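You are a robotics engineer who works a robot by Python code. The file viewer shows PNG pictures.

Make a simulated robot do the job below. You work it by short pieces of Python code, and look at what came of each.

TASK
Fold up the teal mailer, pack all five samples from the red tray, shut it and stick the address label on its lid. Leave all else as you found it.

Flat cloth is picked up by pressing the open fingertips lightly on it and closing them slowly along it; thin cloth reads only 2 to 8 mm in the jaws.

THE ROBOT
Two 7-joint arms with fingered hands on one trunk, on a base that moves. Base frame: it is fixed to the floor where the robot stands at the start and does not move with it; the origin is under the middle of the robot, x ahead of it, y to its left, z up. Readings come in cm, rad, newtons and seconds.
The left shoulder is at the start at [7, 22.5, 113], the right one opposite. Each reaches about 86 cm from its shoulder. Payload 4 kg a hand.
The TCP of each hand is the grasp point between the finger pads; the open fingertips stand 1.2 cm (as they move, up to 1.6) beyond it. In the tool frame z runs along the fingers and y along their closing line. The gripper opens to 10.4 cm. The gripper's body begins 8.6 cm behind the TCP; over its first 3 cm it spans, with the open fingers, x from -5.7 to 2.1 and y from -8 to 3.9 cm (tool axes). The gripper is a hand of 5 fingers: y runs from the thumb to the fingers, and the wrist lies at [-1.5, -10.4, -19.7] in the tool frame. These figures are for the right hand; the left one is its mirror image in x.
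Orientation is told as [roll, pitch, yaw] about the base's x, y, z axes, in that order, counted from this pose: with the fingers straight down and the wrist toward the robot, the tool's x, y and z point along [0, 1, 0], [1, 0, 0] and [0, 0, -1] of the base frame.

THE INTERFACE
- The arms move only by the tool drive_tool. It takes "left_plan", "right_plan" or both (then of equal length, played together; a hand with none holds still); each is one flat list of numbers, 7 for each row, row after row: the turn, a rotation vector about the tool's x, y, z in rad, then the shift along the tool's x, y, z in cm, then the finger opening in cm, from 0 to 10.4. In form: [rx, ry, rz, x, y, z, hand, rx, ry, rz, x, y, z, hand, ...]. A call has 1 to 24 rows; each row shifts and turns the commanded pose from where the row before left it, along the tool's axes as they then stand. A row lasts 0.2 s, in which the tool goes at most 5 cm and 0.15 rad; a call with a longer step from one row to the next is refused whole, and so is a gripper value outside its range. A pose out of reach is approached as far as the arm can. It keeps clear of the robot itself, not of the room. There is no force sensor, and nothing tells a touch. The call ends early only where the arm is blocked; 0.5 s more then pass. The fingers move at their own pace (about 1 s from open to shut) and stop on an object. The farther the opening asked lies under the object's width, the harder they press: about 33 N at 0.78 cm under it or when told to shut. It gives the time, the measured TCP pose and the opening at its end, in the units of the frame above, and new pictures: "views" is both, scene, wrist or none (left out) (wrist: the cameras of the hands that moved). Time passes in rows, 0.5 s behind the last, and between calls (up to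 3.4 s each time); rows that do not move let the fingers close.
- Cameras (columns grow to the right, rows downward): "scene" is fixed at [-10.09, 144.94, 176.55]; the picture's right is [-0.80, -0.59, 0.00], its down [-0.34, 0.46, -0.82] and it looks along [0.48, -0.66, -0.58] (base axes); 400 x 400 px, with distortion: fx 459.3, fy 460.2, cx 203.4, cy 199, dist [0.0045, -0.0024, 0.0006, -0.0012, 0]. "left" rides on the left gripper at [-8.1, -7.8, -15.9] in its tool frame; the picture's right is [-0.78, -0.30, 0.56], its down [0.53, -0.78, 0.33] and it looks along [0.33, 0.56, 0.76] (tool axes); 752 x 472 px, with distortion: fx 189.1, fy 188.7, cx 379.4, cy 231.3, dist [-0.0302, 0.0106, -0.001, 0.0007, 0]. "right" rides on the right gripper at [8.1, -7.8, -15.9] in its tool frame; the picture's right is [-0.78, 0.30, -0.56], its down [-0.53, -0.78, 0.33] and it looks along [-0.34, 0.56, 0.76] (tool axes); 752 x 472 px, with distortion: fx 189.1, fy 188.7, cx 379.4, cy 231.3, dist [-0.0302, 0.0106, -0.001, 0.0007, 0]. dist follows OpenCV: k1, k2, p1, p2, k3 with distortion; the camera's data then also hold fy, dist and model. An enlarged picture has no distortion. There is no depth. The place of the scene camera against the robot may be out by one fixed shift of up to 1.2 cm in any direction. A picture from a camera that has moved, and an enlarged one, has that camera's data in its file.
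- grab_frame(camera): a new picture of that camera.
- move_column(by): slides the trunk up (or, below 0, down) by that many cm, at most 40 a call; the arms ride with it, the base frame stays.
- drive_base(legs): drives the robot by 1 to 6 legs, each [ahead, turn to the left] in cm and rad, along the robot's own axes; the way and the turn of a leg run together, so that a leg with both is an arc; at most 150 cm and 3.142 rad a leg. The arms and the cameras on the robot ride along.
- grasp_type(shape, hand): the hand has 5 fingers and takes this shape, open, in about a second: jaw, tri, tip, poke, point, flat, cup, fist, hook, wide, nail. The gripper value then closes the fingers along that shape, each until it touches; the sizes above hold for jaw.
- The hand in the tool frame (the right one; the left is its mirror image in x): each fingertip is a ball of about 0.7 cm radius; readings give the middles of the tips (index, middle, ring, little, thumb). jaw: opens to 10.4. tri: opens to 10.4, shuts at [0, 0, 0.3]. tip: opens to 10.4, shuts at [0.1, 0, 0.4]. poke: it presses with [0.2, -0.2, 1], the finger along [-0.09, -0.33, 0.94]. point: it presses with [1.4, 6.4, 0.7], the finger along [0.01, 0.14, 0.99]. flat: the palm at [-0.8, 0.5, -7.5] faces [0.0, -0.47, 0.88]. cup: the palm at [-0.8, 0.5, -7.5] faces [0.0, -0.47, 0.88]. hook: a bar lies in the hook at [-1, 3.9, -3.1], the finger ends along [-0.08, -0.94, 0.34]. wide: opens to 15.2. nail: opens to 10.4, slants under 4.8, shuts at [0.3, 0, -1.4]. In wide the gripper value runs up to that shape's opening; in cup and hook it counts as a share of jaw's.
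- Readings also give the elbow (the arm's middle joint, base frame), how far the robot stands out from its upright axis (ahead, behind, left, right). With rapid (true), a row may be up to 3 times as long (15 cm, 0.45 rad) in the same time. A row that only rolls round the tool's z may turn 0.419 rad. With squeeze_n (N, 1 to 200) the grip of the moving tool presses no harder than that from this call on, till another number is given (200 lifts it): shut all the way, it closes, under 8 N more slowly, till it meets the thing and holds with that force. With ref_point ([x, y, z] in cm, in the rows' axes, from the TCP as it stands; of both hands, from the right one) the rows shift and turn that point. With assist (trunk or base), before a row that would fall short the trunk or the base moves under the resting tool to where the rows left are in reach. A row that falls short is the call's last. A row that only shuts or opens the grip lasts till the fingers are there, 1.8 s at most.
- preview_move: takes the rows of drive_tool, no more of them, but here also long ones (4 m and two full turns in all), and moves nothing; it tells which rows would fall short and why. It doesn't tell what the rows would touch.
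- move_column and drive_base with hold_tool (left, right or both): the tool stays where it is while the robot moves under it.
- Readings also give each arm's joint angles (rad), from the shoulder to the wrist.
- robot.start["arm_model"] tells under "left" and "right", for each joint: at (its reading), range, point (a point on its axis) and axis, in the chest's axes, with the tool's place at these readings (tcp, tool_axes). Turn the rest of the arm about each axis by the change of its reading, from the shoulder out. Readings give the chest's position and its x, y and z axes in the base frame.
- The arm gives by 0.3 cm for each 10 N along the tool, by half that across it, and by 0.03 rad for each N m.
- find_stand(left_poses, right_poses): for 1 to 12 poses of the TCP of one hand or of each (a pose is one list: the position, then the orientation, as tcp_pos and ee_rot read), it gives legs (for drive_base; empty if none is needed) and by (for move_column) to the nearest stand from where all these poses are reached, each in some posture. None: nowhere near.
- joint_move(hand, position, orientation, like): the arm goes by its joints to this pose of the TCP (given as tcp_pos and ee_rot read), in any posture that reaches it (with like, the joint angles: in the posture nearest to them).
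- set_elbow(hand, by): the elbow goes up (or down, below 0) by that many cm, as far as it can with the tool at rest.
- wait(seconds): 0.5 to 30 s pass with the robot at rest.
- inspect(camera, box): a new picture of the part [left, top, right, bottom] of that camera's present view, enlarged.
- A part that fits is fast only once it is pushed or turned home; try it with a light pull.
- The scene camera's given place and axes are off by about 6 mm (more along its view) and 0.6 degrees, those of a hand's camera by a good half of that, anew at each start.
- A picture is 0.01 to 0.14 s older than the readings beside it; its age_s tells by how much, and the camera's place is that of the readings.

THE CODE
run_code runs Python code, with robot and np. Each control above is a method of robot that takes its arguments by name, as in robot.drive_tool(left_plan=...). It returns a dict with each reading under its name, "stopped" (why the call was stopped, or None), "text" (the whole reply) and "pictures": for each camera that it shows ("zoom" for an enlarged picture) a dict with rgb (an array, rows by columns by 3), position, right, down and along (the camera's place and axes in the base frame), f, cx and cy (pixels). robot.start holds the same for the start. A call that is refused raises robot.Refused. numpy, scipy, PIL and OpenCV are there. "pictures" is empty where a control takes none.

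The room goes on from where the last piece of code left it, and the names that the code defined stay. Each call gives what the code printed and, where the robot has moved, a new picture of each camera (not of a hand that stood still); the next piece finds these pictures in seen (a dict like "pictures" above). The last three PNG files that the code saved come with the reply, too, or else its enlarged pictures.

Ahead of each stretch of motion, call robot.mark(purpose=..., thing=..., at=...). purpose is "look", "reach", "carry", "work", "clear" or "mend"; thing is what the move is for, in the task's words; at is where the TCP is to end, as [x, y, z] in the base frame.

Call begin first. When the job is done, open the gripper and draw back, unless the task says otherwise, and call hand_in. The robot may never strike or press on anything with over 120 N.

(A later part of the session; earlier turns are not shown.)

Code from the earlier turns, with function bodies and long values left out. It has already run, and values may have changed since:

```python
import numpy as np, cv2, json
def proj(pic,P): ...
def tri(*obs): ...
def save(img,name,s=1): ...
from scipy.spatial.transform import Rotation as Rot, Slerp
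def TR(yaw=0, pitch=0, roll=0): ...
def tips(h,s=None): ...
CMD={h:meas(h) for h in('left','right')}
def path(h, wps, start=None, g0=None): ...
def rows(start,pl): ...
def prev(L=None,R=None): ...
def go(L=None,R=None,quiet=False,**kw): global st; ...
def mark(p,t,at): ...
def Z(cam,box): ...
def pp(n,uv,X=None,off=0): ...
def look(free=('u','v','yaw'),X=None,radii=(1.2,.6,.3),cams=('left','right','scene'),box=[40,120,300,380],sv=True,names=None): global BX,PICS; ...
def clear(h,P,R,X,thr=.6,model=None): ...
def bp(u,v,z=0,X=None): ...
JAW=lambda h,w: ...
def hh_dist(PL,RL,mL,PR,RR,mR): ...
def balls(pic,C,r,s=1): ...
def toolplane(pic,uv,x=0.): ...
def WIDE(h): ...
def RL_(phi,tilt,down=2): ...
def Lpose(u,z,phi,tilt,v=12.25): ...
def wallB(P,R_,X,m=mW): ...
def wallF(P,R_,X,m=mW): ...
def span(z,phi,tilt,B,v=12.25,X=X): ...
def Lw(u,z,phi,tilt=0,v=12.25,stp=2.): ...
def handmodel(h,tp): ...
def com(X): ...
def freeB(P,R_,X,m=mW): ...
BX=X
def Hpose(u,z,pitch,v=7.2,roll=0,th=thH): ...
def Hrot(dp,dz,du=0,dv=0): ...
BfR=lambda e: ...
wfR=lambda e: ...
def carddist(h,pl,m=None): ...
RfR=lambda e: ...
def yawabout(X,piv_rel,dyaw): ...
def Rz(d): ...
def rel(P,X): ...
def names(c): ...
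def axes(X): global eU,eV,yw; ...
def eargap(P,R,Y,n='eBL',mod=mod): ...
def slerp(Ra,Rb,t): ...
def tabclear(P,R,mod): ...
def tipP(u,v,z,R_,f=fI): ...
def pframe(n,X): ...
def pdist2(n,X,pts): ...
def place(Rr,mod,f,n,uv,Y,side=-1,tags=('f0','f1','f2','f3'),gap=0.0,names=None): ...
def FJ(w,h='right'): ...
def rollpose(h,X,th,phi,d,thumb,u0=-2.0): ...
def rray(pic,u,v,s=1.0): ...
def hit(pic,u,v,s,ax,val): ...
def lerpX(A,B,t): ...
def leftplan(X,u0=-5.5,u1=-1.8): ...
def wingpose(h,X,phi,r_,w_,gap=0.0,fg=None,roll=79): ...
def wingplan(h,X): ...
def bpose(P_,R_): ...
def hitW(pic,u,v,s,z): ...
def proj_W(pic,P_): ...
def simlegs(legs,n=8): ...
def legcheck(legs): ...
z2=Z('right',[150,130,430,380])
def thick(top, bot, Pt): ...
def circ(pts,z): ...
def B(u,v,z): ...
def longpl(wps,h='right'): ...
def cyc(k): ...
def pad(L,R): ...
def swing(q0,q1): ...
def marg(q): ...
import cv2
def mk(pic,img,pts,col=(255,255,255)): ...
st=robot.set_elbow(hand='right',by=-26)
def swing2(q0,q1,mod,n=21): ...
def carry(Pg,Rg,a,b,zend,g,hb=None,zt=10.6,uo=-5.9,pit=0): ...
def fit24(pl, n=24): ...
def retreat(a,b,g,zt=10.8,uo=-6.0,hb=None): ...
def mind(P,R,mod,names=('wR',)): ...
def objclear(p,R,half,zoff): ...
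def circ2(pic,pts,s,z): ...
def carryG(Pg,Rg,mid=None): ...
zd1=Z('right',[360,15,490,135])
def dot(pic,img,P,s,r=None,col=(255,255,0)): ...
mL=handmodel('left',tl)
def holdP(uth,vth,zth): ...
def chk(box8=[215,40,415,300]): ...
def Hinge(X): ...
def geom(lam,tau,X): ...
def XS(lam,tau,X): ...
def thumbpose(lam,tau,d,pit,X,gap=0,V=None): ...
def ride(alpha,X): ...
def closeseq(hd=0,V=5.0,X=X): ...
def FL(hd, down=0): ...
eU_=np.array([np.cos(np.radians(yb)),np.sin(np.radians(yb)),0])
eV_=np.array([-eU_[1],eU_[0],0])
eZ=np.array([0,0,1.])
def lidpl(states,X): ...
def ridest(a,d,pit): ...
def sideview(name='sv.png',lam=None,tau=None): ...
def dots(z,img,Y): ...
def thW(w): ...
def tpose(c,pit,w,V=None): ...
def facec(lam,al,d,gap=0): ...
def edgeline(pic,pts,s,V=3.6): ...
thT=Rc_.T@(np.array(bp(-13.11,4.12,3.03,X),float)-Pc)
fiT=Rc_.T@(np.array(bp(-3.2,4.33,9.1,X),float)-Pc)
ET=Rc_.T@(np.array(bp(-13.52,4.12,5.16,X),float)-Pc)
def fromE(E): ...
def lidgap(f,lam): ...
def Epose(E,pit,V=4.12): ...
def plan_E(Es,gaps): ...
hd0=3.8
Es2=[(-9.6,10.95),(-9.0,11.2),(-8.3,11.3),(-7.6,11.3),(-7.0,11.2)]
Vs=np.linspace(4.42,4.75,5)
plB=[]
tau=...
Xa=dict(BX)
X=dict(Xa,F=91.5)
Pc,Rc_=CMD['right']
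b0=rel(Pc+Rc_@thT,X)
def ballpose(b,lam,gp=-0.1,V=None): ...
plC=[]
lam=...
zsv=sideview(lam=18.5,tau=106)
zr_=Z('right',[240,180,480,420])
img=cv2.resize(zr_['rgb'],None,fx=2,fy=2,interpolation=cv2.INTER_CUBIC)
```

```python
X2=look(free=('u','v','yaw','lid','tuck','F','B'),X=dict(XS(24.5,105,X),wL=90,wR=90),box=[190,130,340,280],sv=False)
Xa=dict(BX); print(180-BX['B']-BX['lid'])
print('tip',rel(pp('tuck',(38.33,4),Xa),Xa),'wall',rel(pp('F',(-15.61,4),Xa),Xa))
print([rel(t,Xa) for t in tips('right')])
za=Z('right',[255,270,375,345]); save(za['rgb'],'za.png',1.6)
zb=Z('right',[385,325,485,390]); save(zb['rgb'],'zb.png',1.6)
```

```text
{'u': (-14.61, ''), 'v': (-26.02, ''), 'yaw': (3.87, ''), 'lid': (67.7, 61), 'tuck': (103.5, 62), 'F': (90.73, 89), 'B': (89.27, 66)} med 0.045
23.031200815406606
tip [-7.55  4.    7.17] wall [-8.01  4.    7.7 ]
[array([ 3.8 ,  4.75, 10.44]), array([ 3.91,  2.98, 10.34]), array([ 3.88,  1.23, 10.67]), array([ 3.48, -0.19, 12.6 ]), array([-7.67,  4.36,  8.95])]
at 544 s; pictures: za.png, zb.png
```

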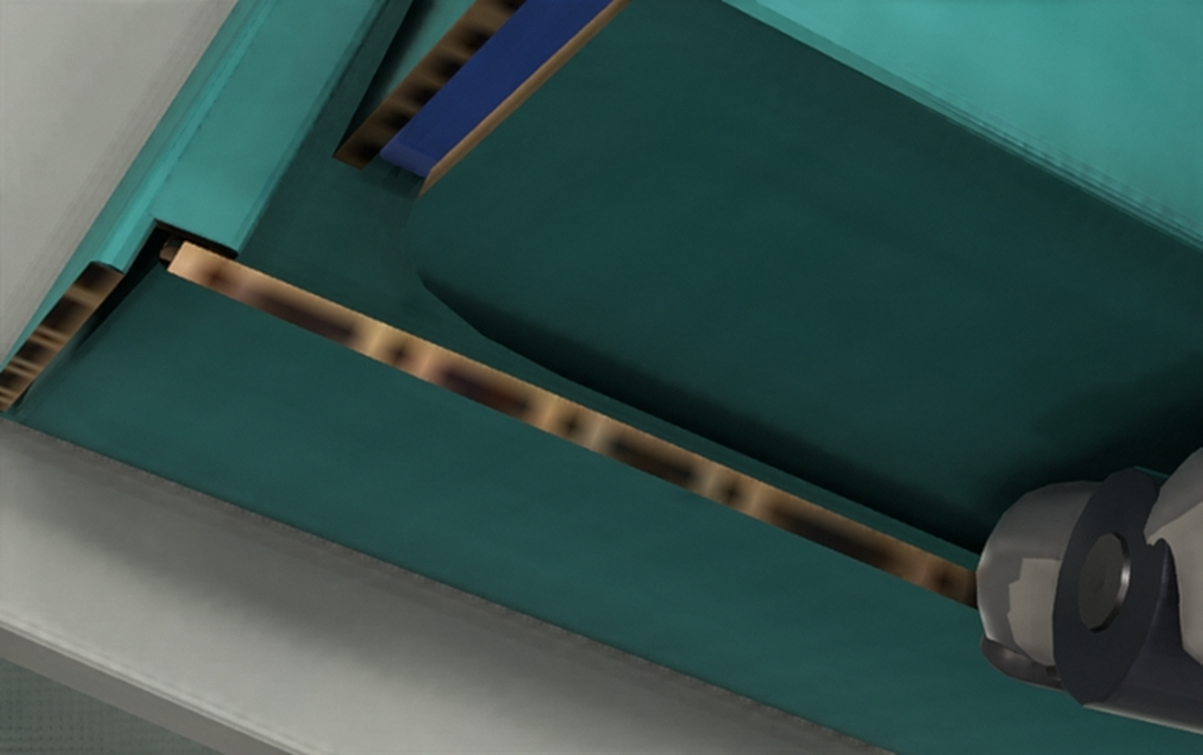

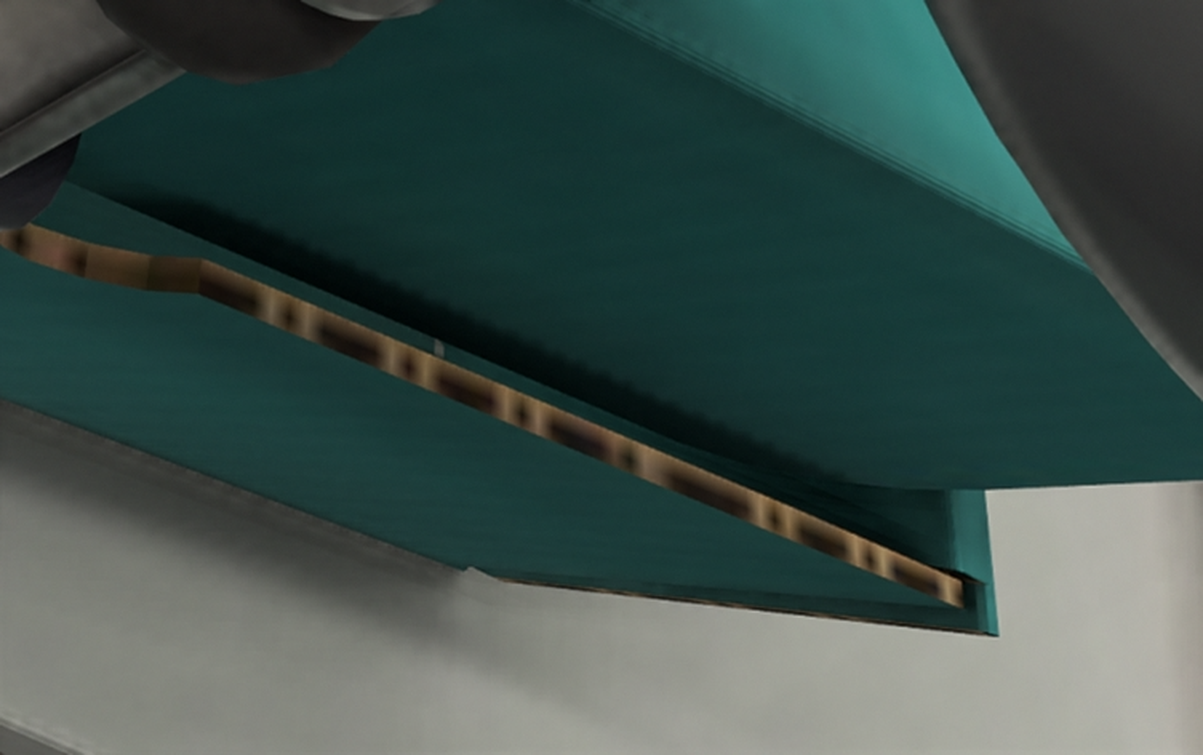

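```python
plD=[]
for lam,bu,bz in ((16,-7.88,8.85),(13.5,-7.98,8.85),(11,-8.3,8.85),(8.5,-8.65,8.85),(6,-9.0,8.8),(3.5,-9.3,8.7),(1.5,-9.5,8.55)):
    p,R,pit=ballpose((bu,bz),lam); plD.append((p,R,10.4))
    print(lam,round(pit,1),'fing',rel(p+R@fiT,X),clear('right',p,R,XS(lam+4,97,X),1.0,JAW('right',10.2)))
r=prev(R=plD)
go(R=plD,views='both')
print([rel(t,X) for t in tips('right')],st['right_fingertips'])
zsv=sideview(lam=5,tau=92)
zr_=Z('right',[240,160,490,410]); img=cv2.resize(zr_['rgb'],None,fx=2,fy=2,interpolation=cv2.INTER_CUBIC)
save(img,'zr.png')
```

```text
16 6.2 fing [3.7  4.68 9.8 ] F:th^-0.1 lid:f1v-0.7 tuck:thv-0.7
13.5 5.2 fing [3.61 4.68 9.6 ] F:thv-0.1 lid:f1v-0.7 tuck:thv-0.6
11 4.4 fing [3.3  4.68 9.44] F:thv-0.0 lid:f1v-0.7 tuck:thv-0.3
8.5 3.5 fing [2.96 4.68 9.25] F:thv0.2 lid:f1v-0.7 tuck:thv-0.0
6 2.8 fing [2.61 4.68 9.06] F:thv0.5 lid:f1v-0.7 tuck:thv0.3
3.5 2.1 fing [2.32 4.68 8.82] F:thv0.7 lid:f1v-0.8 tuck:thv0.6
1.5 1.9 fing [2.12 4.68 8.63] F:thv0.9 lid:f1v-0.8 tuck:thv0.8
n 7 k 1 every row is in reach
right fingertips at the last pose, as now bent (base frame): [[44.8, 48.3, 94.5], [45.5, 46.8, 94.5], [45.9, 45.1, 94.8], [46.0, 43.6, 96.8], [33.9, 45.2, 94.5]]
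left tcp [-11.17 -15.36   7.37] err [-0.02  0.09 -0.1 ] [-0.  0.  0.] w 10.08 elbow [-36.  15.  31.] q [ 1.04  0.78 -1.76  1.14  0.08  0.87  2.53]
right tcp [-18.38 -22.11   9.11] err [0.01 0.13 0.36] [ 0.   -0.01  0.  ] w 9.39 elbow [-34. -54.  20.] q [ 0.72  0.13 -1.25  1.85  0.08 -1.71  1.23]
[array([1.44, 4.81, 8.86]), array([2.25, 3.15, 9.  ]), array([2.32, 1.35, 9.2 ]), array([ 2.04, -0.1 , 11.24]), array([-9.37,  4.01,  8.68])] [[0.62, 5.03, 0.48], [-1.04, 5.84, 0.37], [-2.84, 5.91, 0.18], [-4.29, 5.72, -1.87], [-0.13, -5.78, 0.17]]
at 548 s; pictures: scene, right, left, sv.png, zr.png
```

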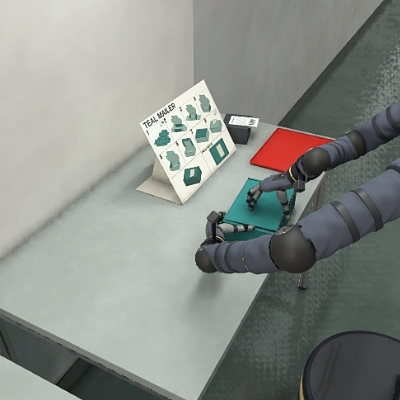

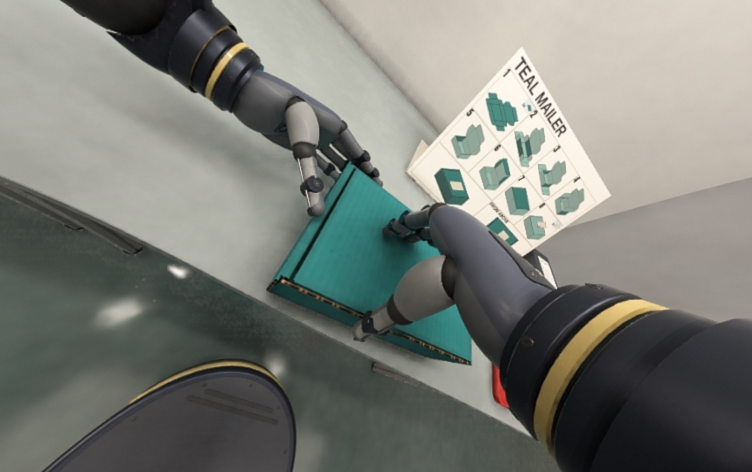

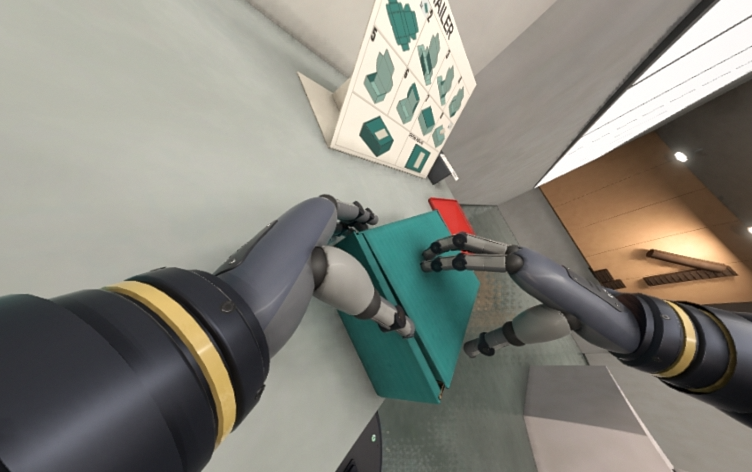

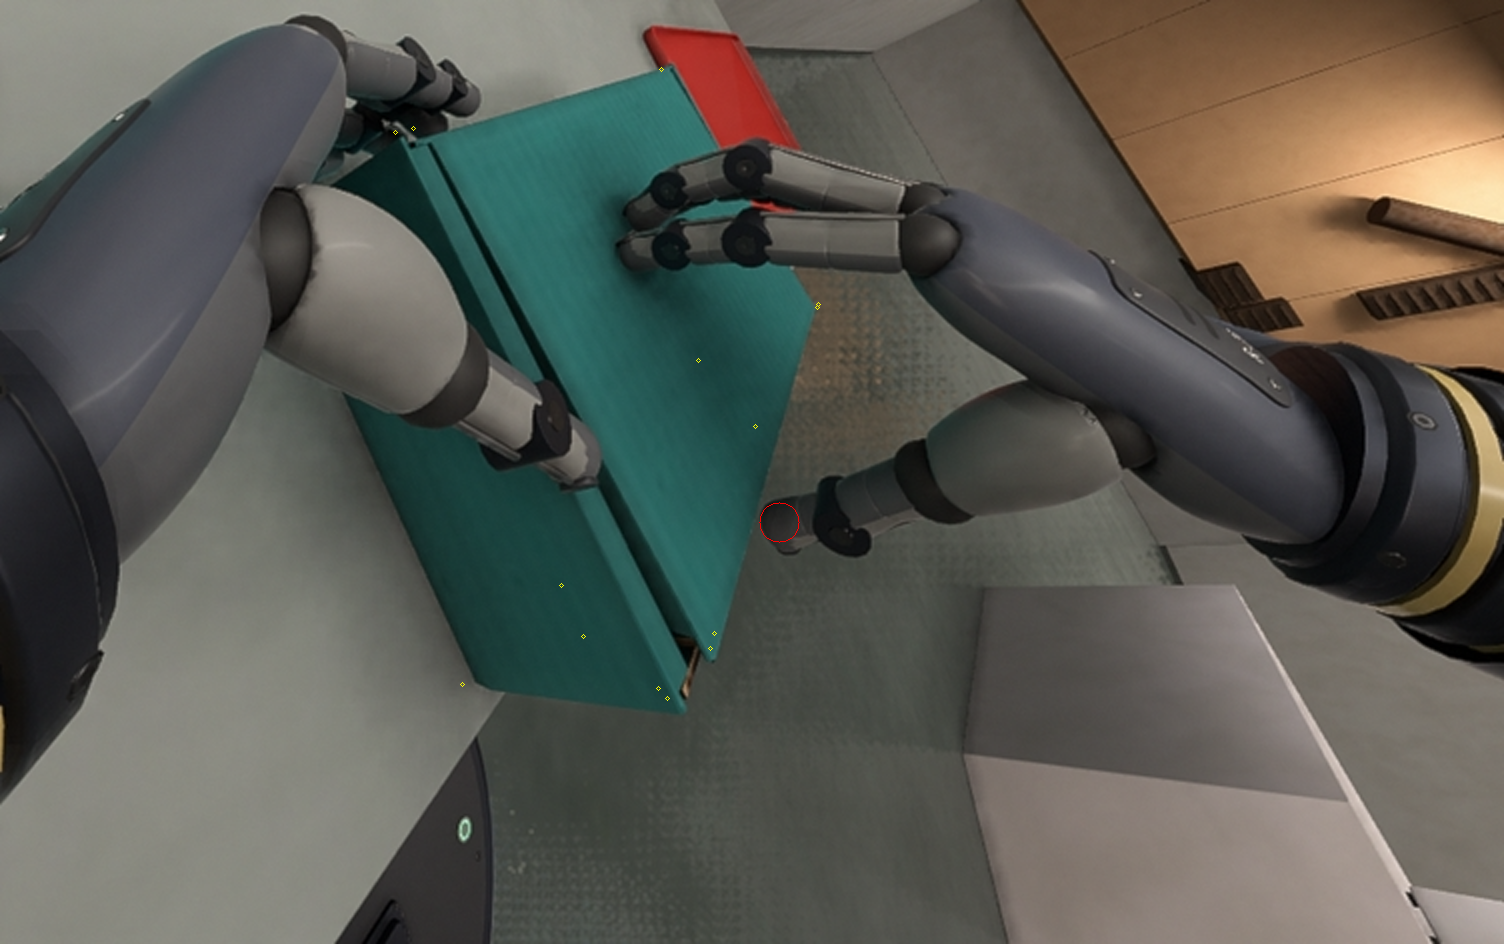

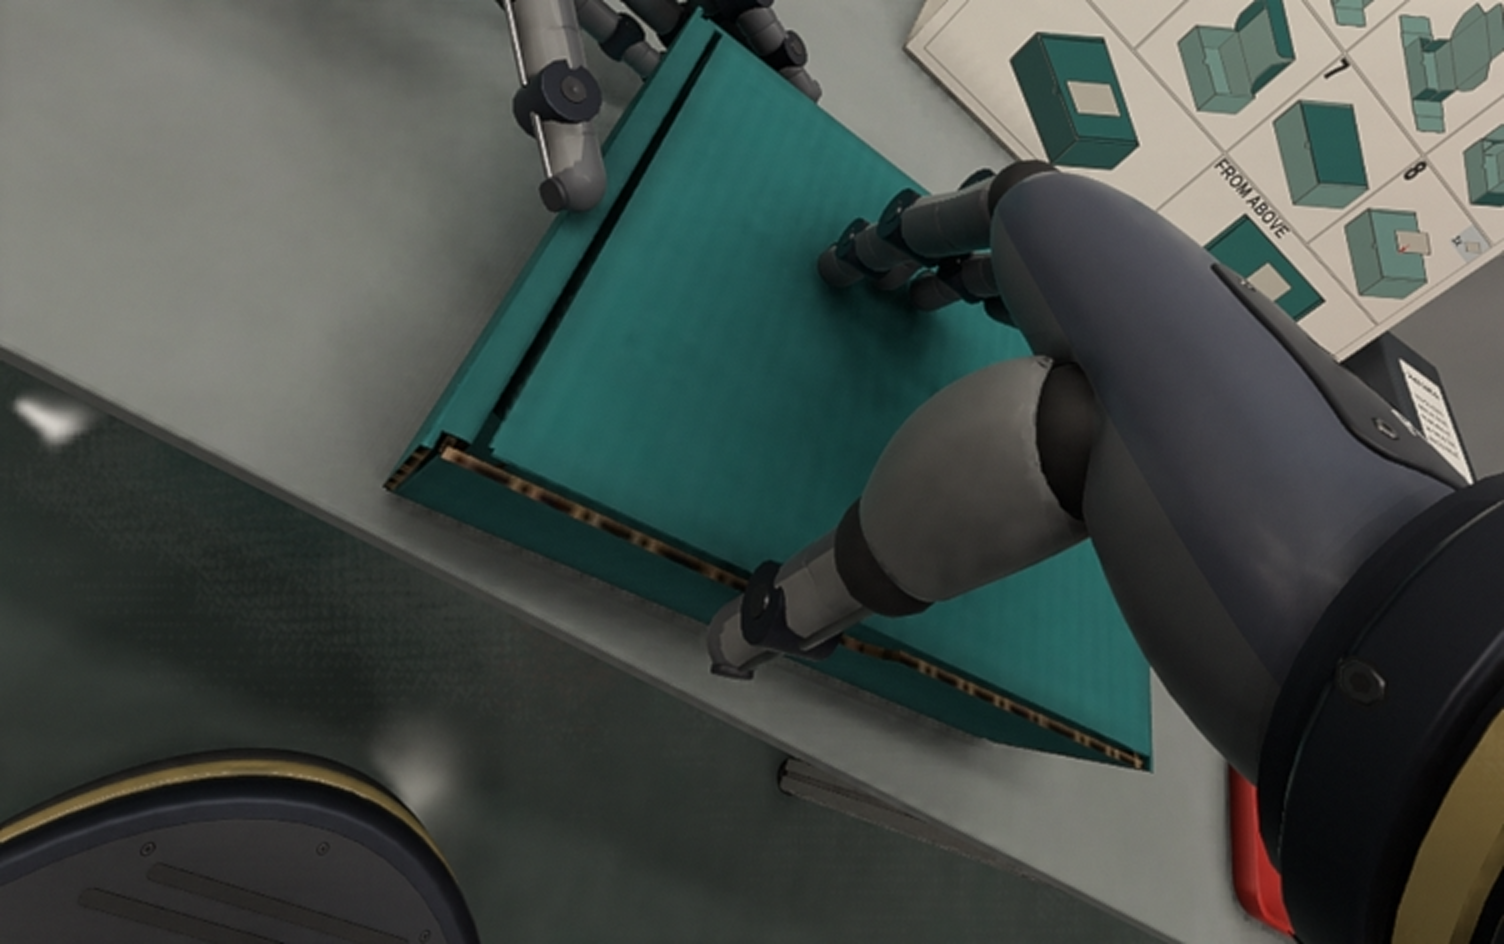

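```python
Pc,Rc_=CMD['right']
pl=path('right',[(Pc-0.4*eZ,Rc_,10.4,0.14)])
go(R=pl,views='both')
print([rel(t,X) for t in tips('right')],st['right_fingertips'])
zsv=sideview()
X2=look(free=('u','v','yaw','lid','F','B'),X=dict(XS(0.5,88,dict(X,u=-14.9,v=-26.3,yaw=4.3)),wL=90,wR=90),box=[190,130,340,280],sv=False); print(180-BX['B']-BX['lid'])
```

```text
left tcp [-11.18 -15.34   7.38] err [-0.03  0.11 -0.09] [-0. -0.  0.] w 10.1 elbow [-36.  15.  31.] q [ 1.04  0.78 -1.76  1.14  0.08  0.87  2.53]
right tcp [-18.41 -22.21   8.45] err [-0.01  0.02  0.1 ] [ 0.   -0.01  0.  ] w 10.17 elbow [-35. -54.  20.] q [ 0.72  0.13 -1.26  1.85  0.08 -1.7   1.23]
[array([1.12, 4.55, 7.98]), array([2.41, 3.03, 8.32]), array([2.28, 1.24, 8.5 ]), array([ 2.02, -0.21, 10.54]), array([-9.58,  4.02,  8.05])] [[0.47, 4.74, 0.66], [-1.06, 6.04, 0.37], [-2.84, 5.91, 0.18], [-4.29, 5.72, -1.87], [-0.02, -5.95, 0.16]]
{'u': (-14.91, ''), 'v': (-26.23, ''), 'yaw': (4.5, ''), 'lid': (90.9, 119), 'F': (89.78, 103), 'B': (90.0, 51)} med 0.048
-0.9034978427999505
at 549 s; pictures: scene, right, sv.png
```

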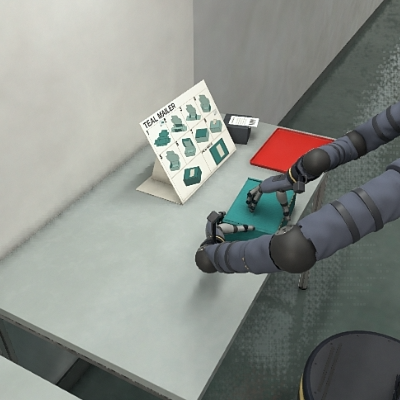

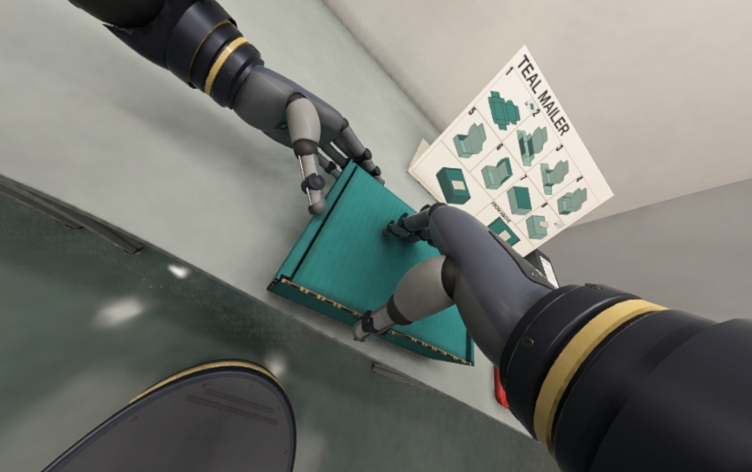

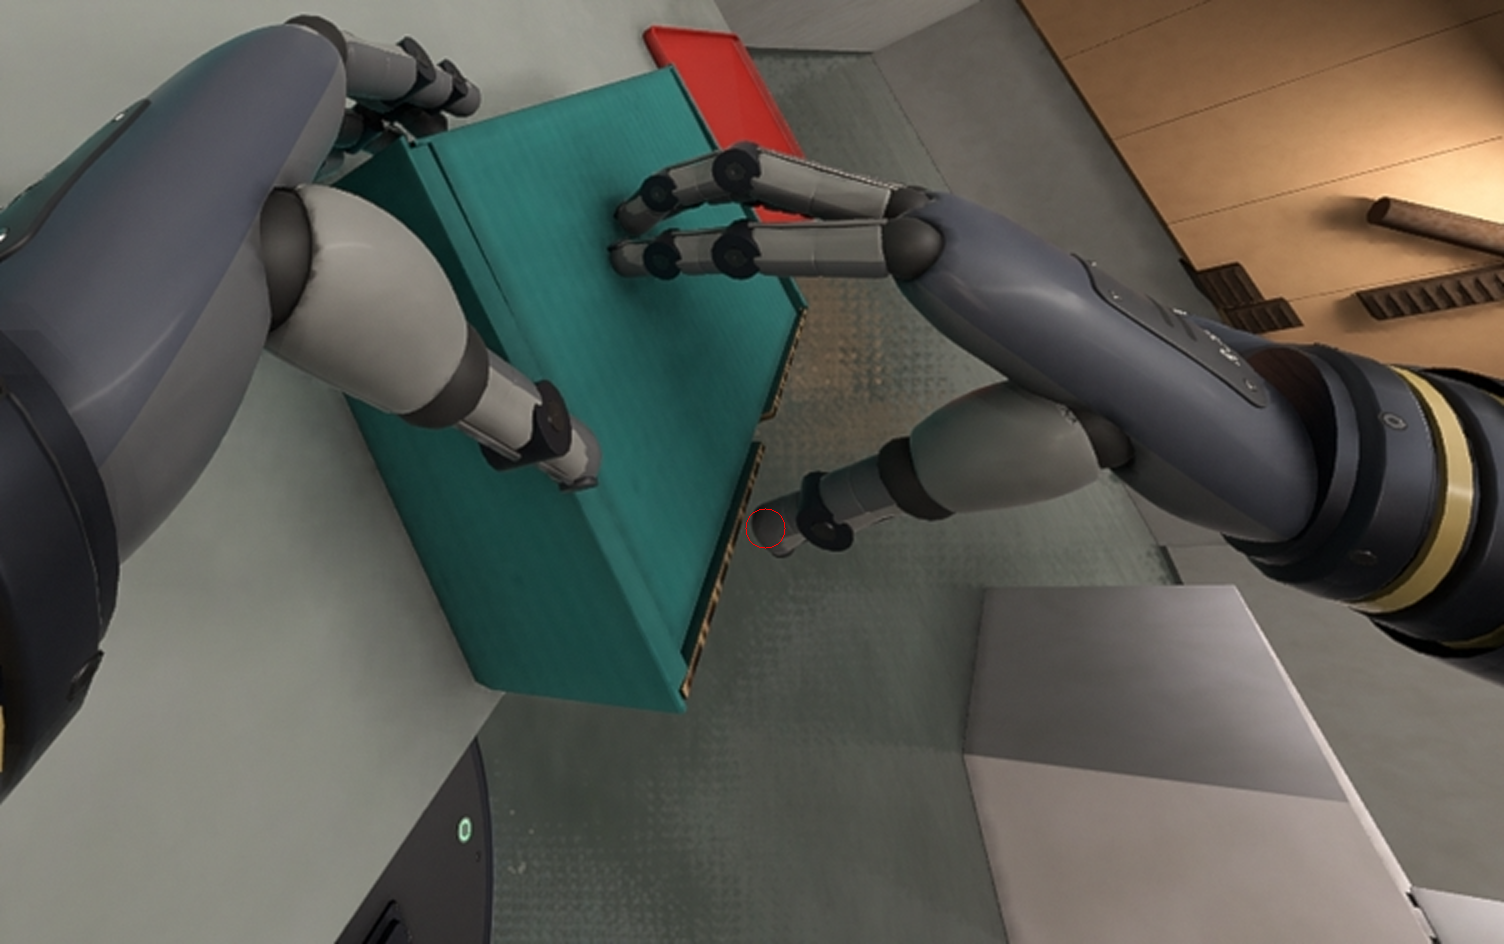

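```python
zs2=Z('scene',[215,105,275,165]); save(zs2['rgb'],'zs2.png',2.5)
zc=Z('right',[420,150,600,270]); save(zc['rgb'],'zc.png',2)
LC=[]
for a,b in (((672,222),(1182,37)),((862,350),(1272,112)),((1057,743),(1257,238)),((888,672),(1150,166))):
    q=tri((zd1,a[0]/2,a[1]/2),(z2,b[0]/2,b[1]/2)); print(q); LC.append(q[0])
print(proj(zs2,np.array(LC))*2.5)
zc2=Z('scene',[180,125,240,190]); save(zc2['rgb'],'zc2.png',2.5)
```

```text
(array([ 17.3 , -71.67,   7.38]), [0.04, 0.04])
(array([ 19.55, -79.28,   7.29]), [0.05, 0.05])
(array([  8.14, -81.92,   7.36]), [0.05, 0.05])
(array([  6.03, -74.43,   7.31]), [0.06, 0.06])
[[205.11 308.76]
 [249.32 172.68]
 [712.81 220.63]
 [679.93 362.34]]
at 549 s; pictures: zs2.png, zc.png, zc2.png
```

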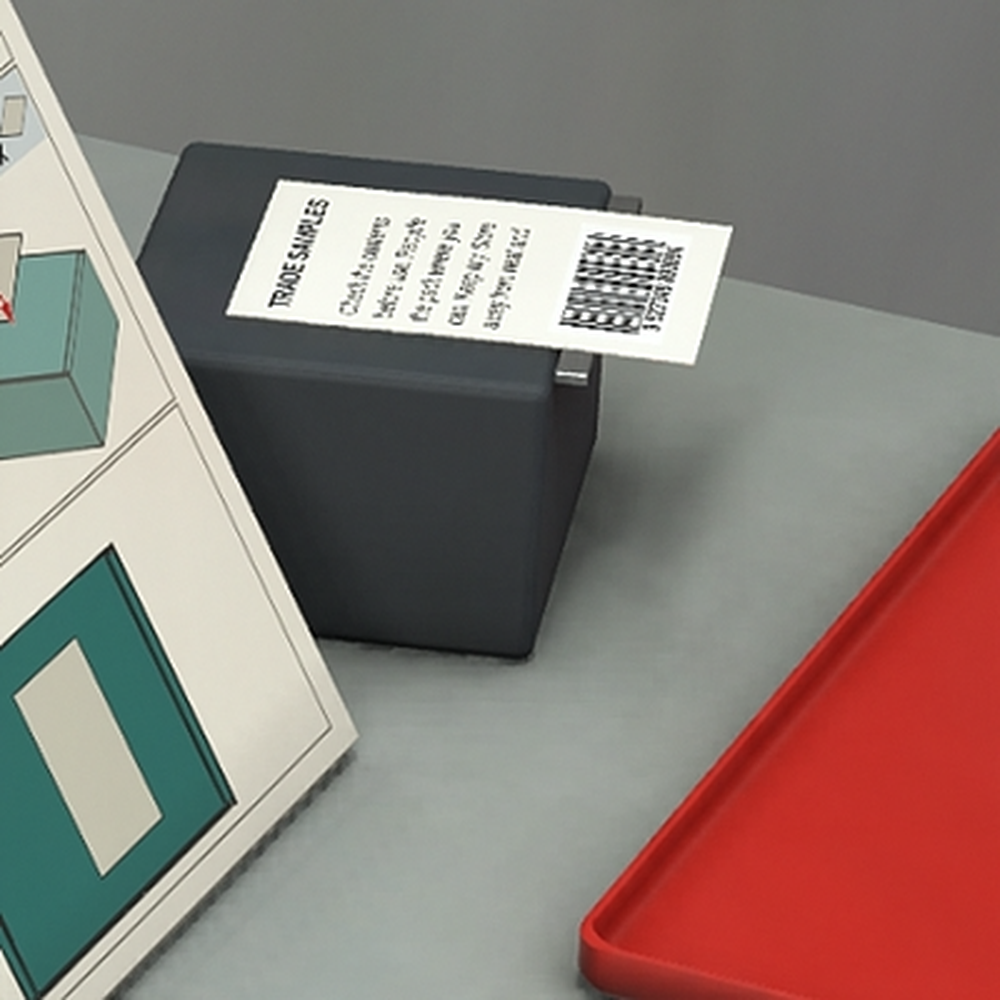

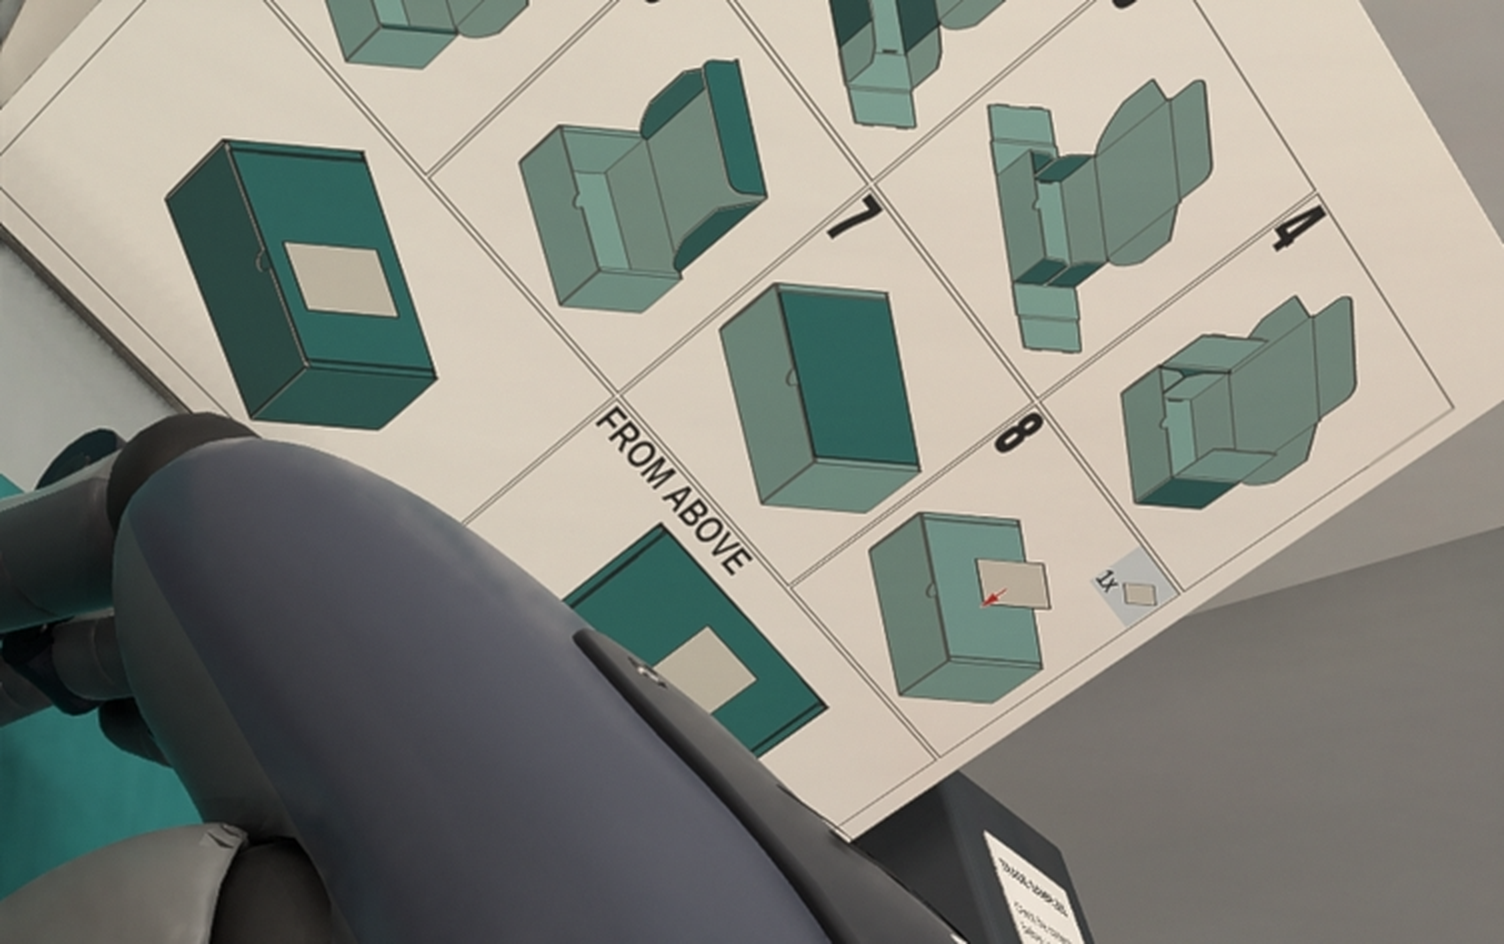

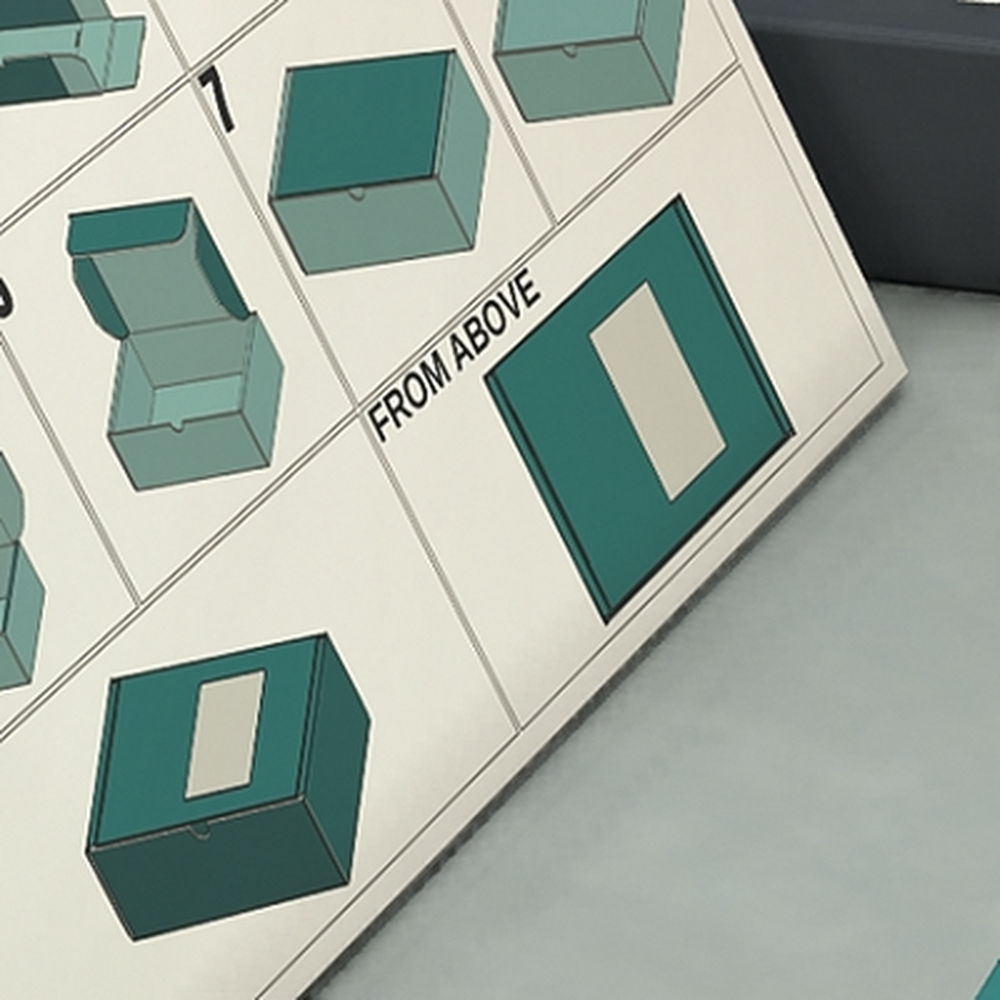

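```python
Hm=cv2.getPerspectiveTransform(np.float32([(485,375),(680,196),(793,433),(607,623)]),np.float32([(8.38,12.68),(8.38,-12.68),(-8.38,-12.68),(-8.38,12.68)]))
q=cv2.perspectiveTransform(np.float32([[(590,331),(647,281),(726,447),(671,501)]]),Hm)[0]; print(q,q.mean(0))
Hm2=cv2.getPerspectiveTransform(np.float32([(112,680),(327,633),(305,796),(88,849)]),np.float32([(8.38,12.68),(8.38,-12.68),(-8.38,-12.68),(-8.38,12.68)]))
q=cv2.perspectiveTransform(np.float32([[(202,683),(265,670),(249,786),(186,800)]]),Hm2)[0]; print(q,q.mean(0))
LC=[]
for a,b,c in (((672,222),(1182,37),(226,314)),((862,350),(1272,112),(279,181)),((1057,743),(1257,238),(733,226)),((888,672),(1150,166),(695,365))):
    q=tri((zd1,a[0]/2,a[1]/2),(z2,b[0]/2,b[1]/2),(zs2,c[0]/2.5,c[1]/2.5)); print(q, tri((zd1,a[0]/2,a[1]/2),(zs2,c[0]/2.5,c[1]/2.5))); LC.append(q[0])
LC=np.array(LC)
print('bar',tri((zd1,806/2,553/2),(zs2,587/2.5,373/2.5)),tri((zd1,1033/2,660/2),(zs2,641/2.5,199/2.5)))
print('foot',tri((zd1,535/2,803/2),(zs2,532/2.5,657/2.5)), hitW(zd1,535,803,2,0),hitW(zd1,812,867,2,0))
```

```text
[[ 5.91  1.66]
 [ 5.76 -5.74]
 [-5.8  -5.66]
 [-5.74  1.79]] [ 0.03 -1.99]
[[ 6.01  1.89]
 [ 5.91 -5.58]
 [-5.9  -5.57]
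 [-5.78  1.86]] [ 0.06 -1.85]
(array([ 16.79, -71.53,   7.53]), [0.16, 0.15, 0.14]) (array([ 16.52, -71.19,   7.63]), [0.01, 0.01])
(array([ 18.75, -78.95,   7.52]), [0.25, 0.21, 0.19]) (array([ 18.34, -78.36,   7.68]), [0.04, 0.04])
(array([  7.67, -81.67,   7.53]), [0.17, 0.19, 0.18]) (array([  7.35, -81.13,   7.66]), [0.09, 0.09])
(array([  5.72, -74.31,   7.43]), [0.17, 0.1, 0.13]) (array([  5.42, -73.82,   7.63]), [0.03, 0.03])
bar (array([  7.5 , -72.07,   7.69]), [0.07, 0.07]) (array([  9.84, -81.23,   7.8 ]), [0.09, 0.09])
foot (array([  8.03, -71.08,   0.44]), [0.0, 0.0]) [  8.74 -71.63   0.  ] [ 11.87 -83.09   0.  ]
at 549 s; pictures: none, as the robot has not moved
```

```python
Pc,Rc_=CMD['right']
mark('clear','teal mailer lid',Pc+4*eZ)
pl=path('right',[(Pc+0.8*eZ,Rc_,10.4,0.4),(Pc+4*eZ-1.5*eV_,Rc_,10.4,1.8)])
go(R=pl,views='both')
X2=look(free=('u','v','yaw','lid','F','B'),X=dict(BX),box=[190,130,340,280],sv=False); print(180-BX['B']-BX['lid'])
zsv=sideview()
```

```text
left tcp [-11.14 -15.36   7.37] err [ 0.01  0.1  -0.1 ] [-0.  0.  0.] w 10.1 elbow [-36.  15.  31.] q [ 1.04  0.78 -1.76  1.14  0.08  0.87  2.53]
right tcp [-18.57 -23.66  12.35] err [-0.26  0.08  0.  ] [-0.    0.    0.01] w 10.11 elbow [-33. -55.  21.] q [ 0.76  0.15 -1.21  1.94  0.15 -1.79  1.2 ]
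{'u': (-14.92, ''), 'v': (-26.21, ''), 'yaw': (4.58, ''), 'lid': (91.23, 132), 'F': (89.98, 96), 'B': (89.96, 58)} med 0.051
-1.1921722827254229
at 550 s; pictures: scene, right, sv.png
```

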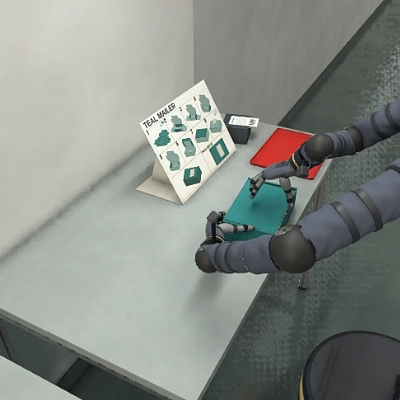

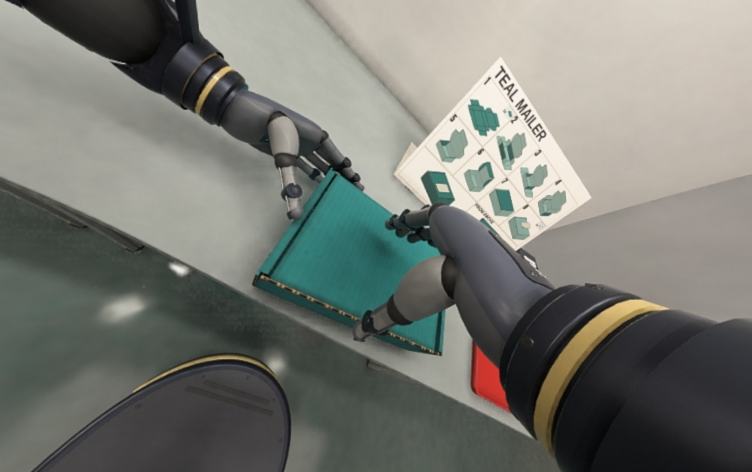

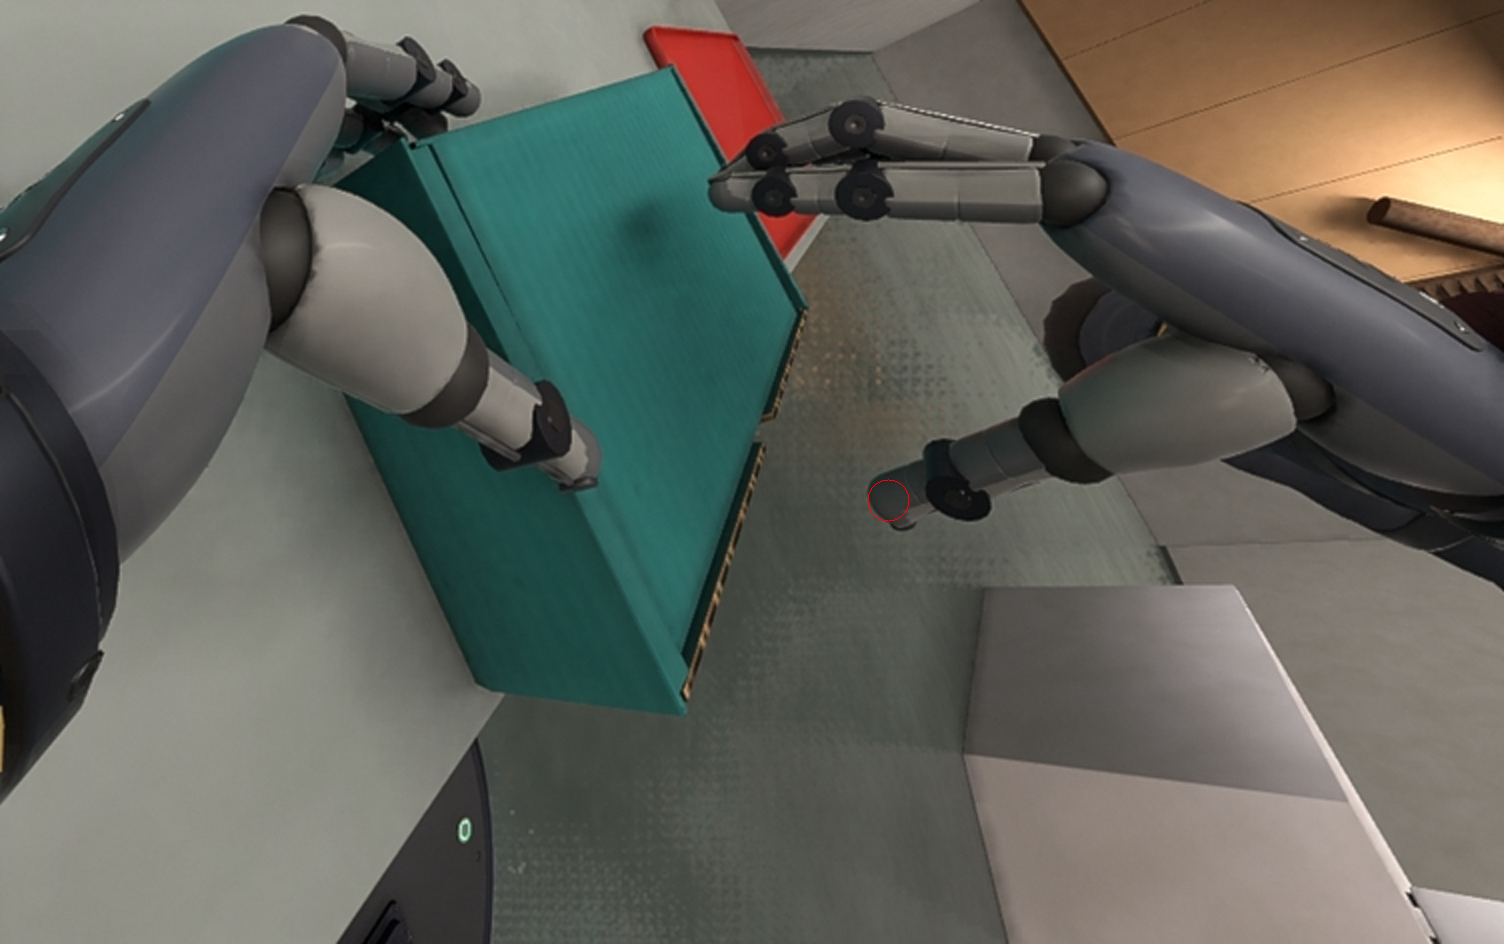

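```python
X=dict(BX); X['tuck']=88; yb=X['yaw']
hL=13.7; aL=np.array([np.cos(np.radians(hL)),np.sin(np.radians(hL)),0]); lL=np.array([-aL[1],aL[0],0])
Enear=np.array([6.5,-77.65,7.57])
Rf=FL(hL,0)
Ppin=Enear+0.65*aL+0.25*Rf[:,0]
Ppre=Ppin-4.5*aL+0.5*eZ
Pc,Rc_=CMD['right']
rv=Rot.from_matrix(Rf@Rc_.T).as_rotvec(); th=np.linalg.norm(rv); ax=rv/th
if (Rot.from_rotvec(ax*th/2).as_matrix()@Rc_)[2,0]<0: ax,th=-ax,2*np.pi-th
print(np.degrees(th),ax)
def bez(ps,t):
    ps=[np.array(p,float) for p in ps]
    while len(ps)>1: ps=[a+(b-a)*t for a,b in zip(ps[:-1],ps[1:])]
    return ps[0]
N=24; plF=[]
for i in range(1,N+1):
    t=i/N
    p=bez([Pc,Pc+np.array([3,-8,11]),Ppre+np.array([-12,12,14]),Ppre+np.array([-3,-0.7,2.5]),Ppre],t)
    plF.append((p,Rot.from_rotvec(ax*th*t).as_matrix()@Rc_,float(np.interp(t,[0,0.3,0.8],[10.4,10.4,2.6]))))
for p,R,g_ in plF[::2]+[plF[-1]]:
    m=JAW('right',g_); print(p,'low %.1f'%((p+m[0]@R.T)[:,2]-m[1]).min(),clear('right',p,R,X,2.5,m))
print('step',max(np.linalg.norm(a[0]-b[0]) for a,b in zip([(Pc,)]+plF[:-1],plF)), carddist('right',plF))
r=prev(R=plF)
Rpl=FL(yb,20); Ppl=B(-5.0,-1.6,11.5)
back=[(Ppin,Rf,0),(Ppin-3*aL+3*eZ,Rf,0),(np.array([-10,-62,14.]),FL(10,10),0),(np.array([-19,-42,14.5]),FL(6,17),0),(Ppl+2*eZ,Rpl,0),(Ppl,Rpl,0),(Ppl-7*eU_,Rpl,3)]
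r=prev(R=plF[1::2]+back)
```

```text
173.12109895305883 [ 0.71  0.11 -0.69]
[-17.79 -25.34  14.05] low 12.7 
[-16.53 -29.9   16.72] low 14.9 
[-15.03 -35.77  18.42] low 15.8 
[-13.31 -42.4   19.24] low 15.7 
[-11.4  -49.3   19.26] low 15.0 
[ -9.35 -56.06  18.59] low 13.7 
[ -7.21 -62.32  17.35] low 12.1 
[ -5.04 -67.81  15.7 ] low 10.3 
[ -2.93 -72.31  13.8 ] low 8.4 
[ -0.94 -75.68  11.83] low 6.4 
[  0.82 -77.84  10.02] low 4.5 
[  2.26 -78.78   8.57] low 3.0 
[  2.82 -78.8    8.07] low 2.5 table:f1 2.4
step 3.592425529002748 15.0
n 24 k 1 every row is in reach
right fingertips at the last pose, as now bent (base frame): [[70.0, -6.3, 88.2], [69.5, -4.7, 88.1], [68.5, -3.3, 88.1], [66.1, -2.7, 88.3], [69.7, -5.8, 99.9]]
n 19 k 1 right hand would fall short: row 16, 17, 18, 19 (row 16: the arm would meet the robot's body; short by 5.2 cm and 0.035 rad; another posture of the arm reaches the last pose; with assist the robot looks for a place from which the rows are in reach)
right fingertips at the last pose, as now bent (base frame): [[30.8, 37.9, 91.9], [30.4, 39.6, 91.8], [29.7, 41.2, 91.9], [27.6, 42.2, 92.8], [34.4, 39.5, 102.9]]
at 550 s; pictures: scene
```

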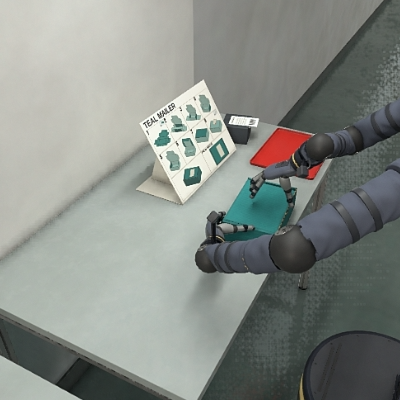

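```python
def pv(pl):
    r=robot.preview_move(right_plan=rows(CMD['right'],pl)); return r['text'].split('\n')[0][:200]
for name,dn,zz_,sft in (('down20',20,14.5,0),('down35',35,16,0),('down10',10,14,0),('high',20,22,0),('s6',20,14.5,6),('s12',20,14.5,12)):
    s=np.array([sft,0,0.])
    back=[(Ppin,Rf,0),(Ppin-3*aL+3*eZ,Rf,0),(np.array([-6,-62,zz_])+s/2,FL(10,dn*0.6),0),(np.array([-12,-48,zz_])+s,FL(8,dn),0),(np.array([-17,-36,zz_])+s,FL(6,dn),0),(Ppl+2*eZ+s,FL(yb,dn),0),(Ppl+s,FL(yb,min(dn,25)),0),(Ppl-7*eU_+s,FL(yb,min(dn,25)),3)]
    print(name,pv(plF[1::2]+back))
# same end pose approached directly from here (flip above the box)
rv=Rot.from_matrix(Rpl@Rc_.T).as_rotvec(); th2=np.linalg.norm(rv); ax2=rv/th2
if (Rot.from_rotvec(ax2*th2/2).as_matrix()@Rc_)[2,0]<0: ax2,th2=-ax2,2*np.pi-th2
print('direct',pv([(Pc+(Ppl-Pc)*t+8*np.sin(np.pi*t)*eZ,Rot.from_rotvec(ax2*th2*t).as_matrix()@Rc_,3) for t in np.linspace(0,1,13)[1:]]))
```

```text
down20 right hand would fall short: row 17, 18, 19, 20 (row 17: the arm would meet the robot's body; short by 11.4 cm and 0.017 rad; another posture of the arm reaches the last pose; with assist the robot lo
down35 right hand would fall short: row 16, 17, 18, 19, 20 (row 16: joint 6, 7 at its end (1 is at the shoulder); short by 4.8 cm and 0.087 rad; another posture of the arm reaches the last pose; with assist 
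down10 right hand would fall short: row 17, 18, 19, 20 (row 17: the arm would meet the robot's body; short by 10.7 cm and 0.017 rad; another posture of the arm reaches the last pose; with assist the robot lo
high right hand would fall short: row 17, 18, 19, 20 (row 17: the arm would meet the robot's body; short by 12.2 cm and 0.035 rad; another posture of the arm reaches the last pose; with assist the robot lo
s6 right hand would fall short: row 17, 18, 19, 20 (row 17: the arm would meet the robot's body; short by 11.5 cm and 0.017 rad; another posture of the arm reaches the last pose; with assist the robot lo
s12 right hand would fall short: row 17, 18, 19, 20 (row 17: the arm would meet the robot's body; short by 11.1 cm and 0.017 rad; another posture of the arm reaches the last pose; with assist the robot lo
direct right hand would fall short: row 7, 8, 9, 10, 11, 12 (row 7: joint 6, 7 at its end (1 is at the shoulder); short by 0.3 cm and 0.175 rad; another posture of the arm reaches the last pose; with assist
at 550 s; pictures: scene
```

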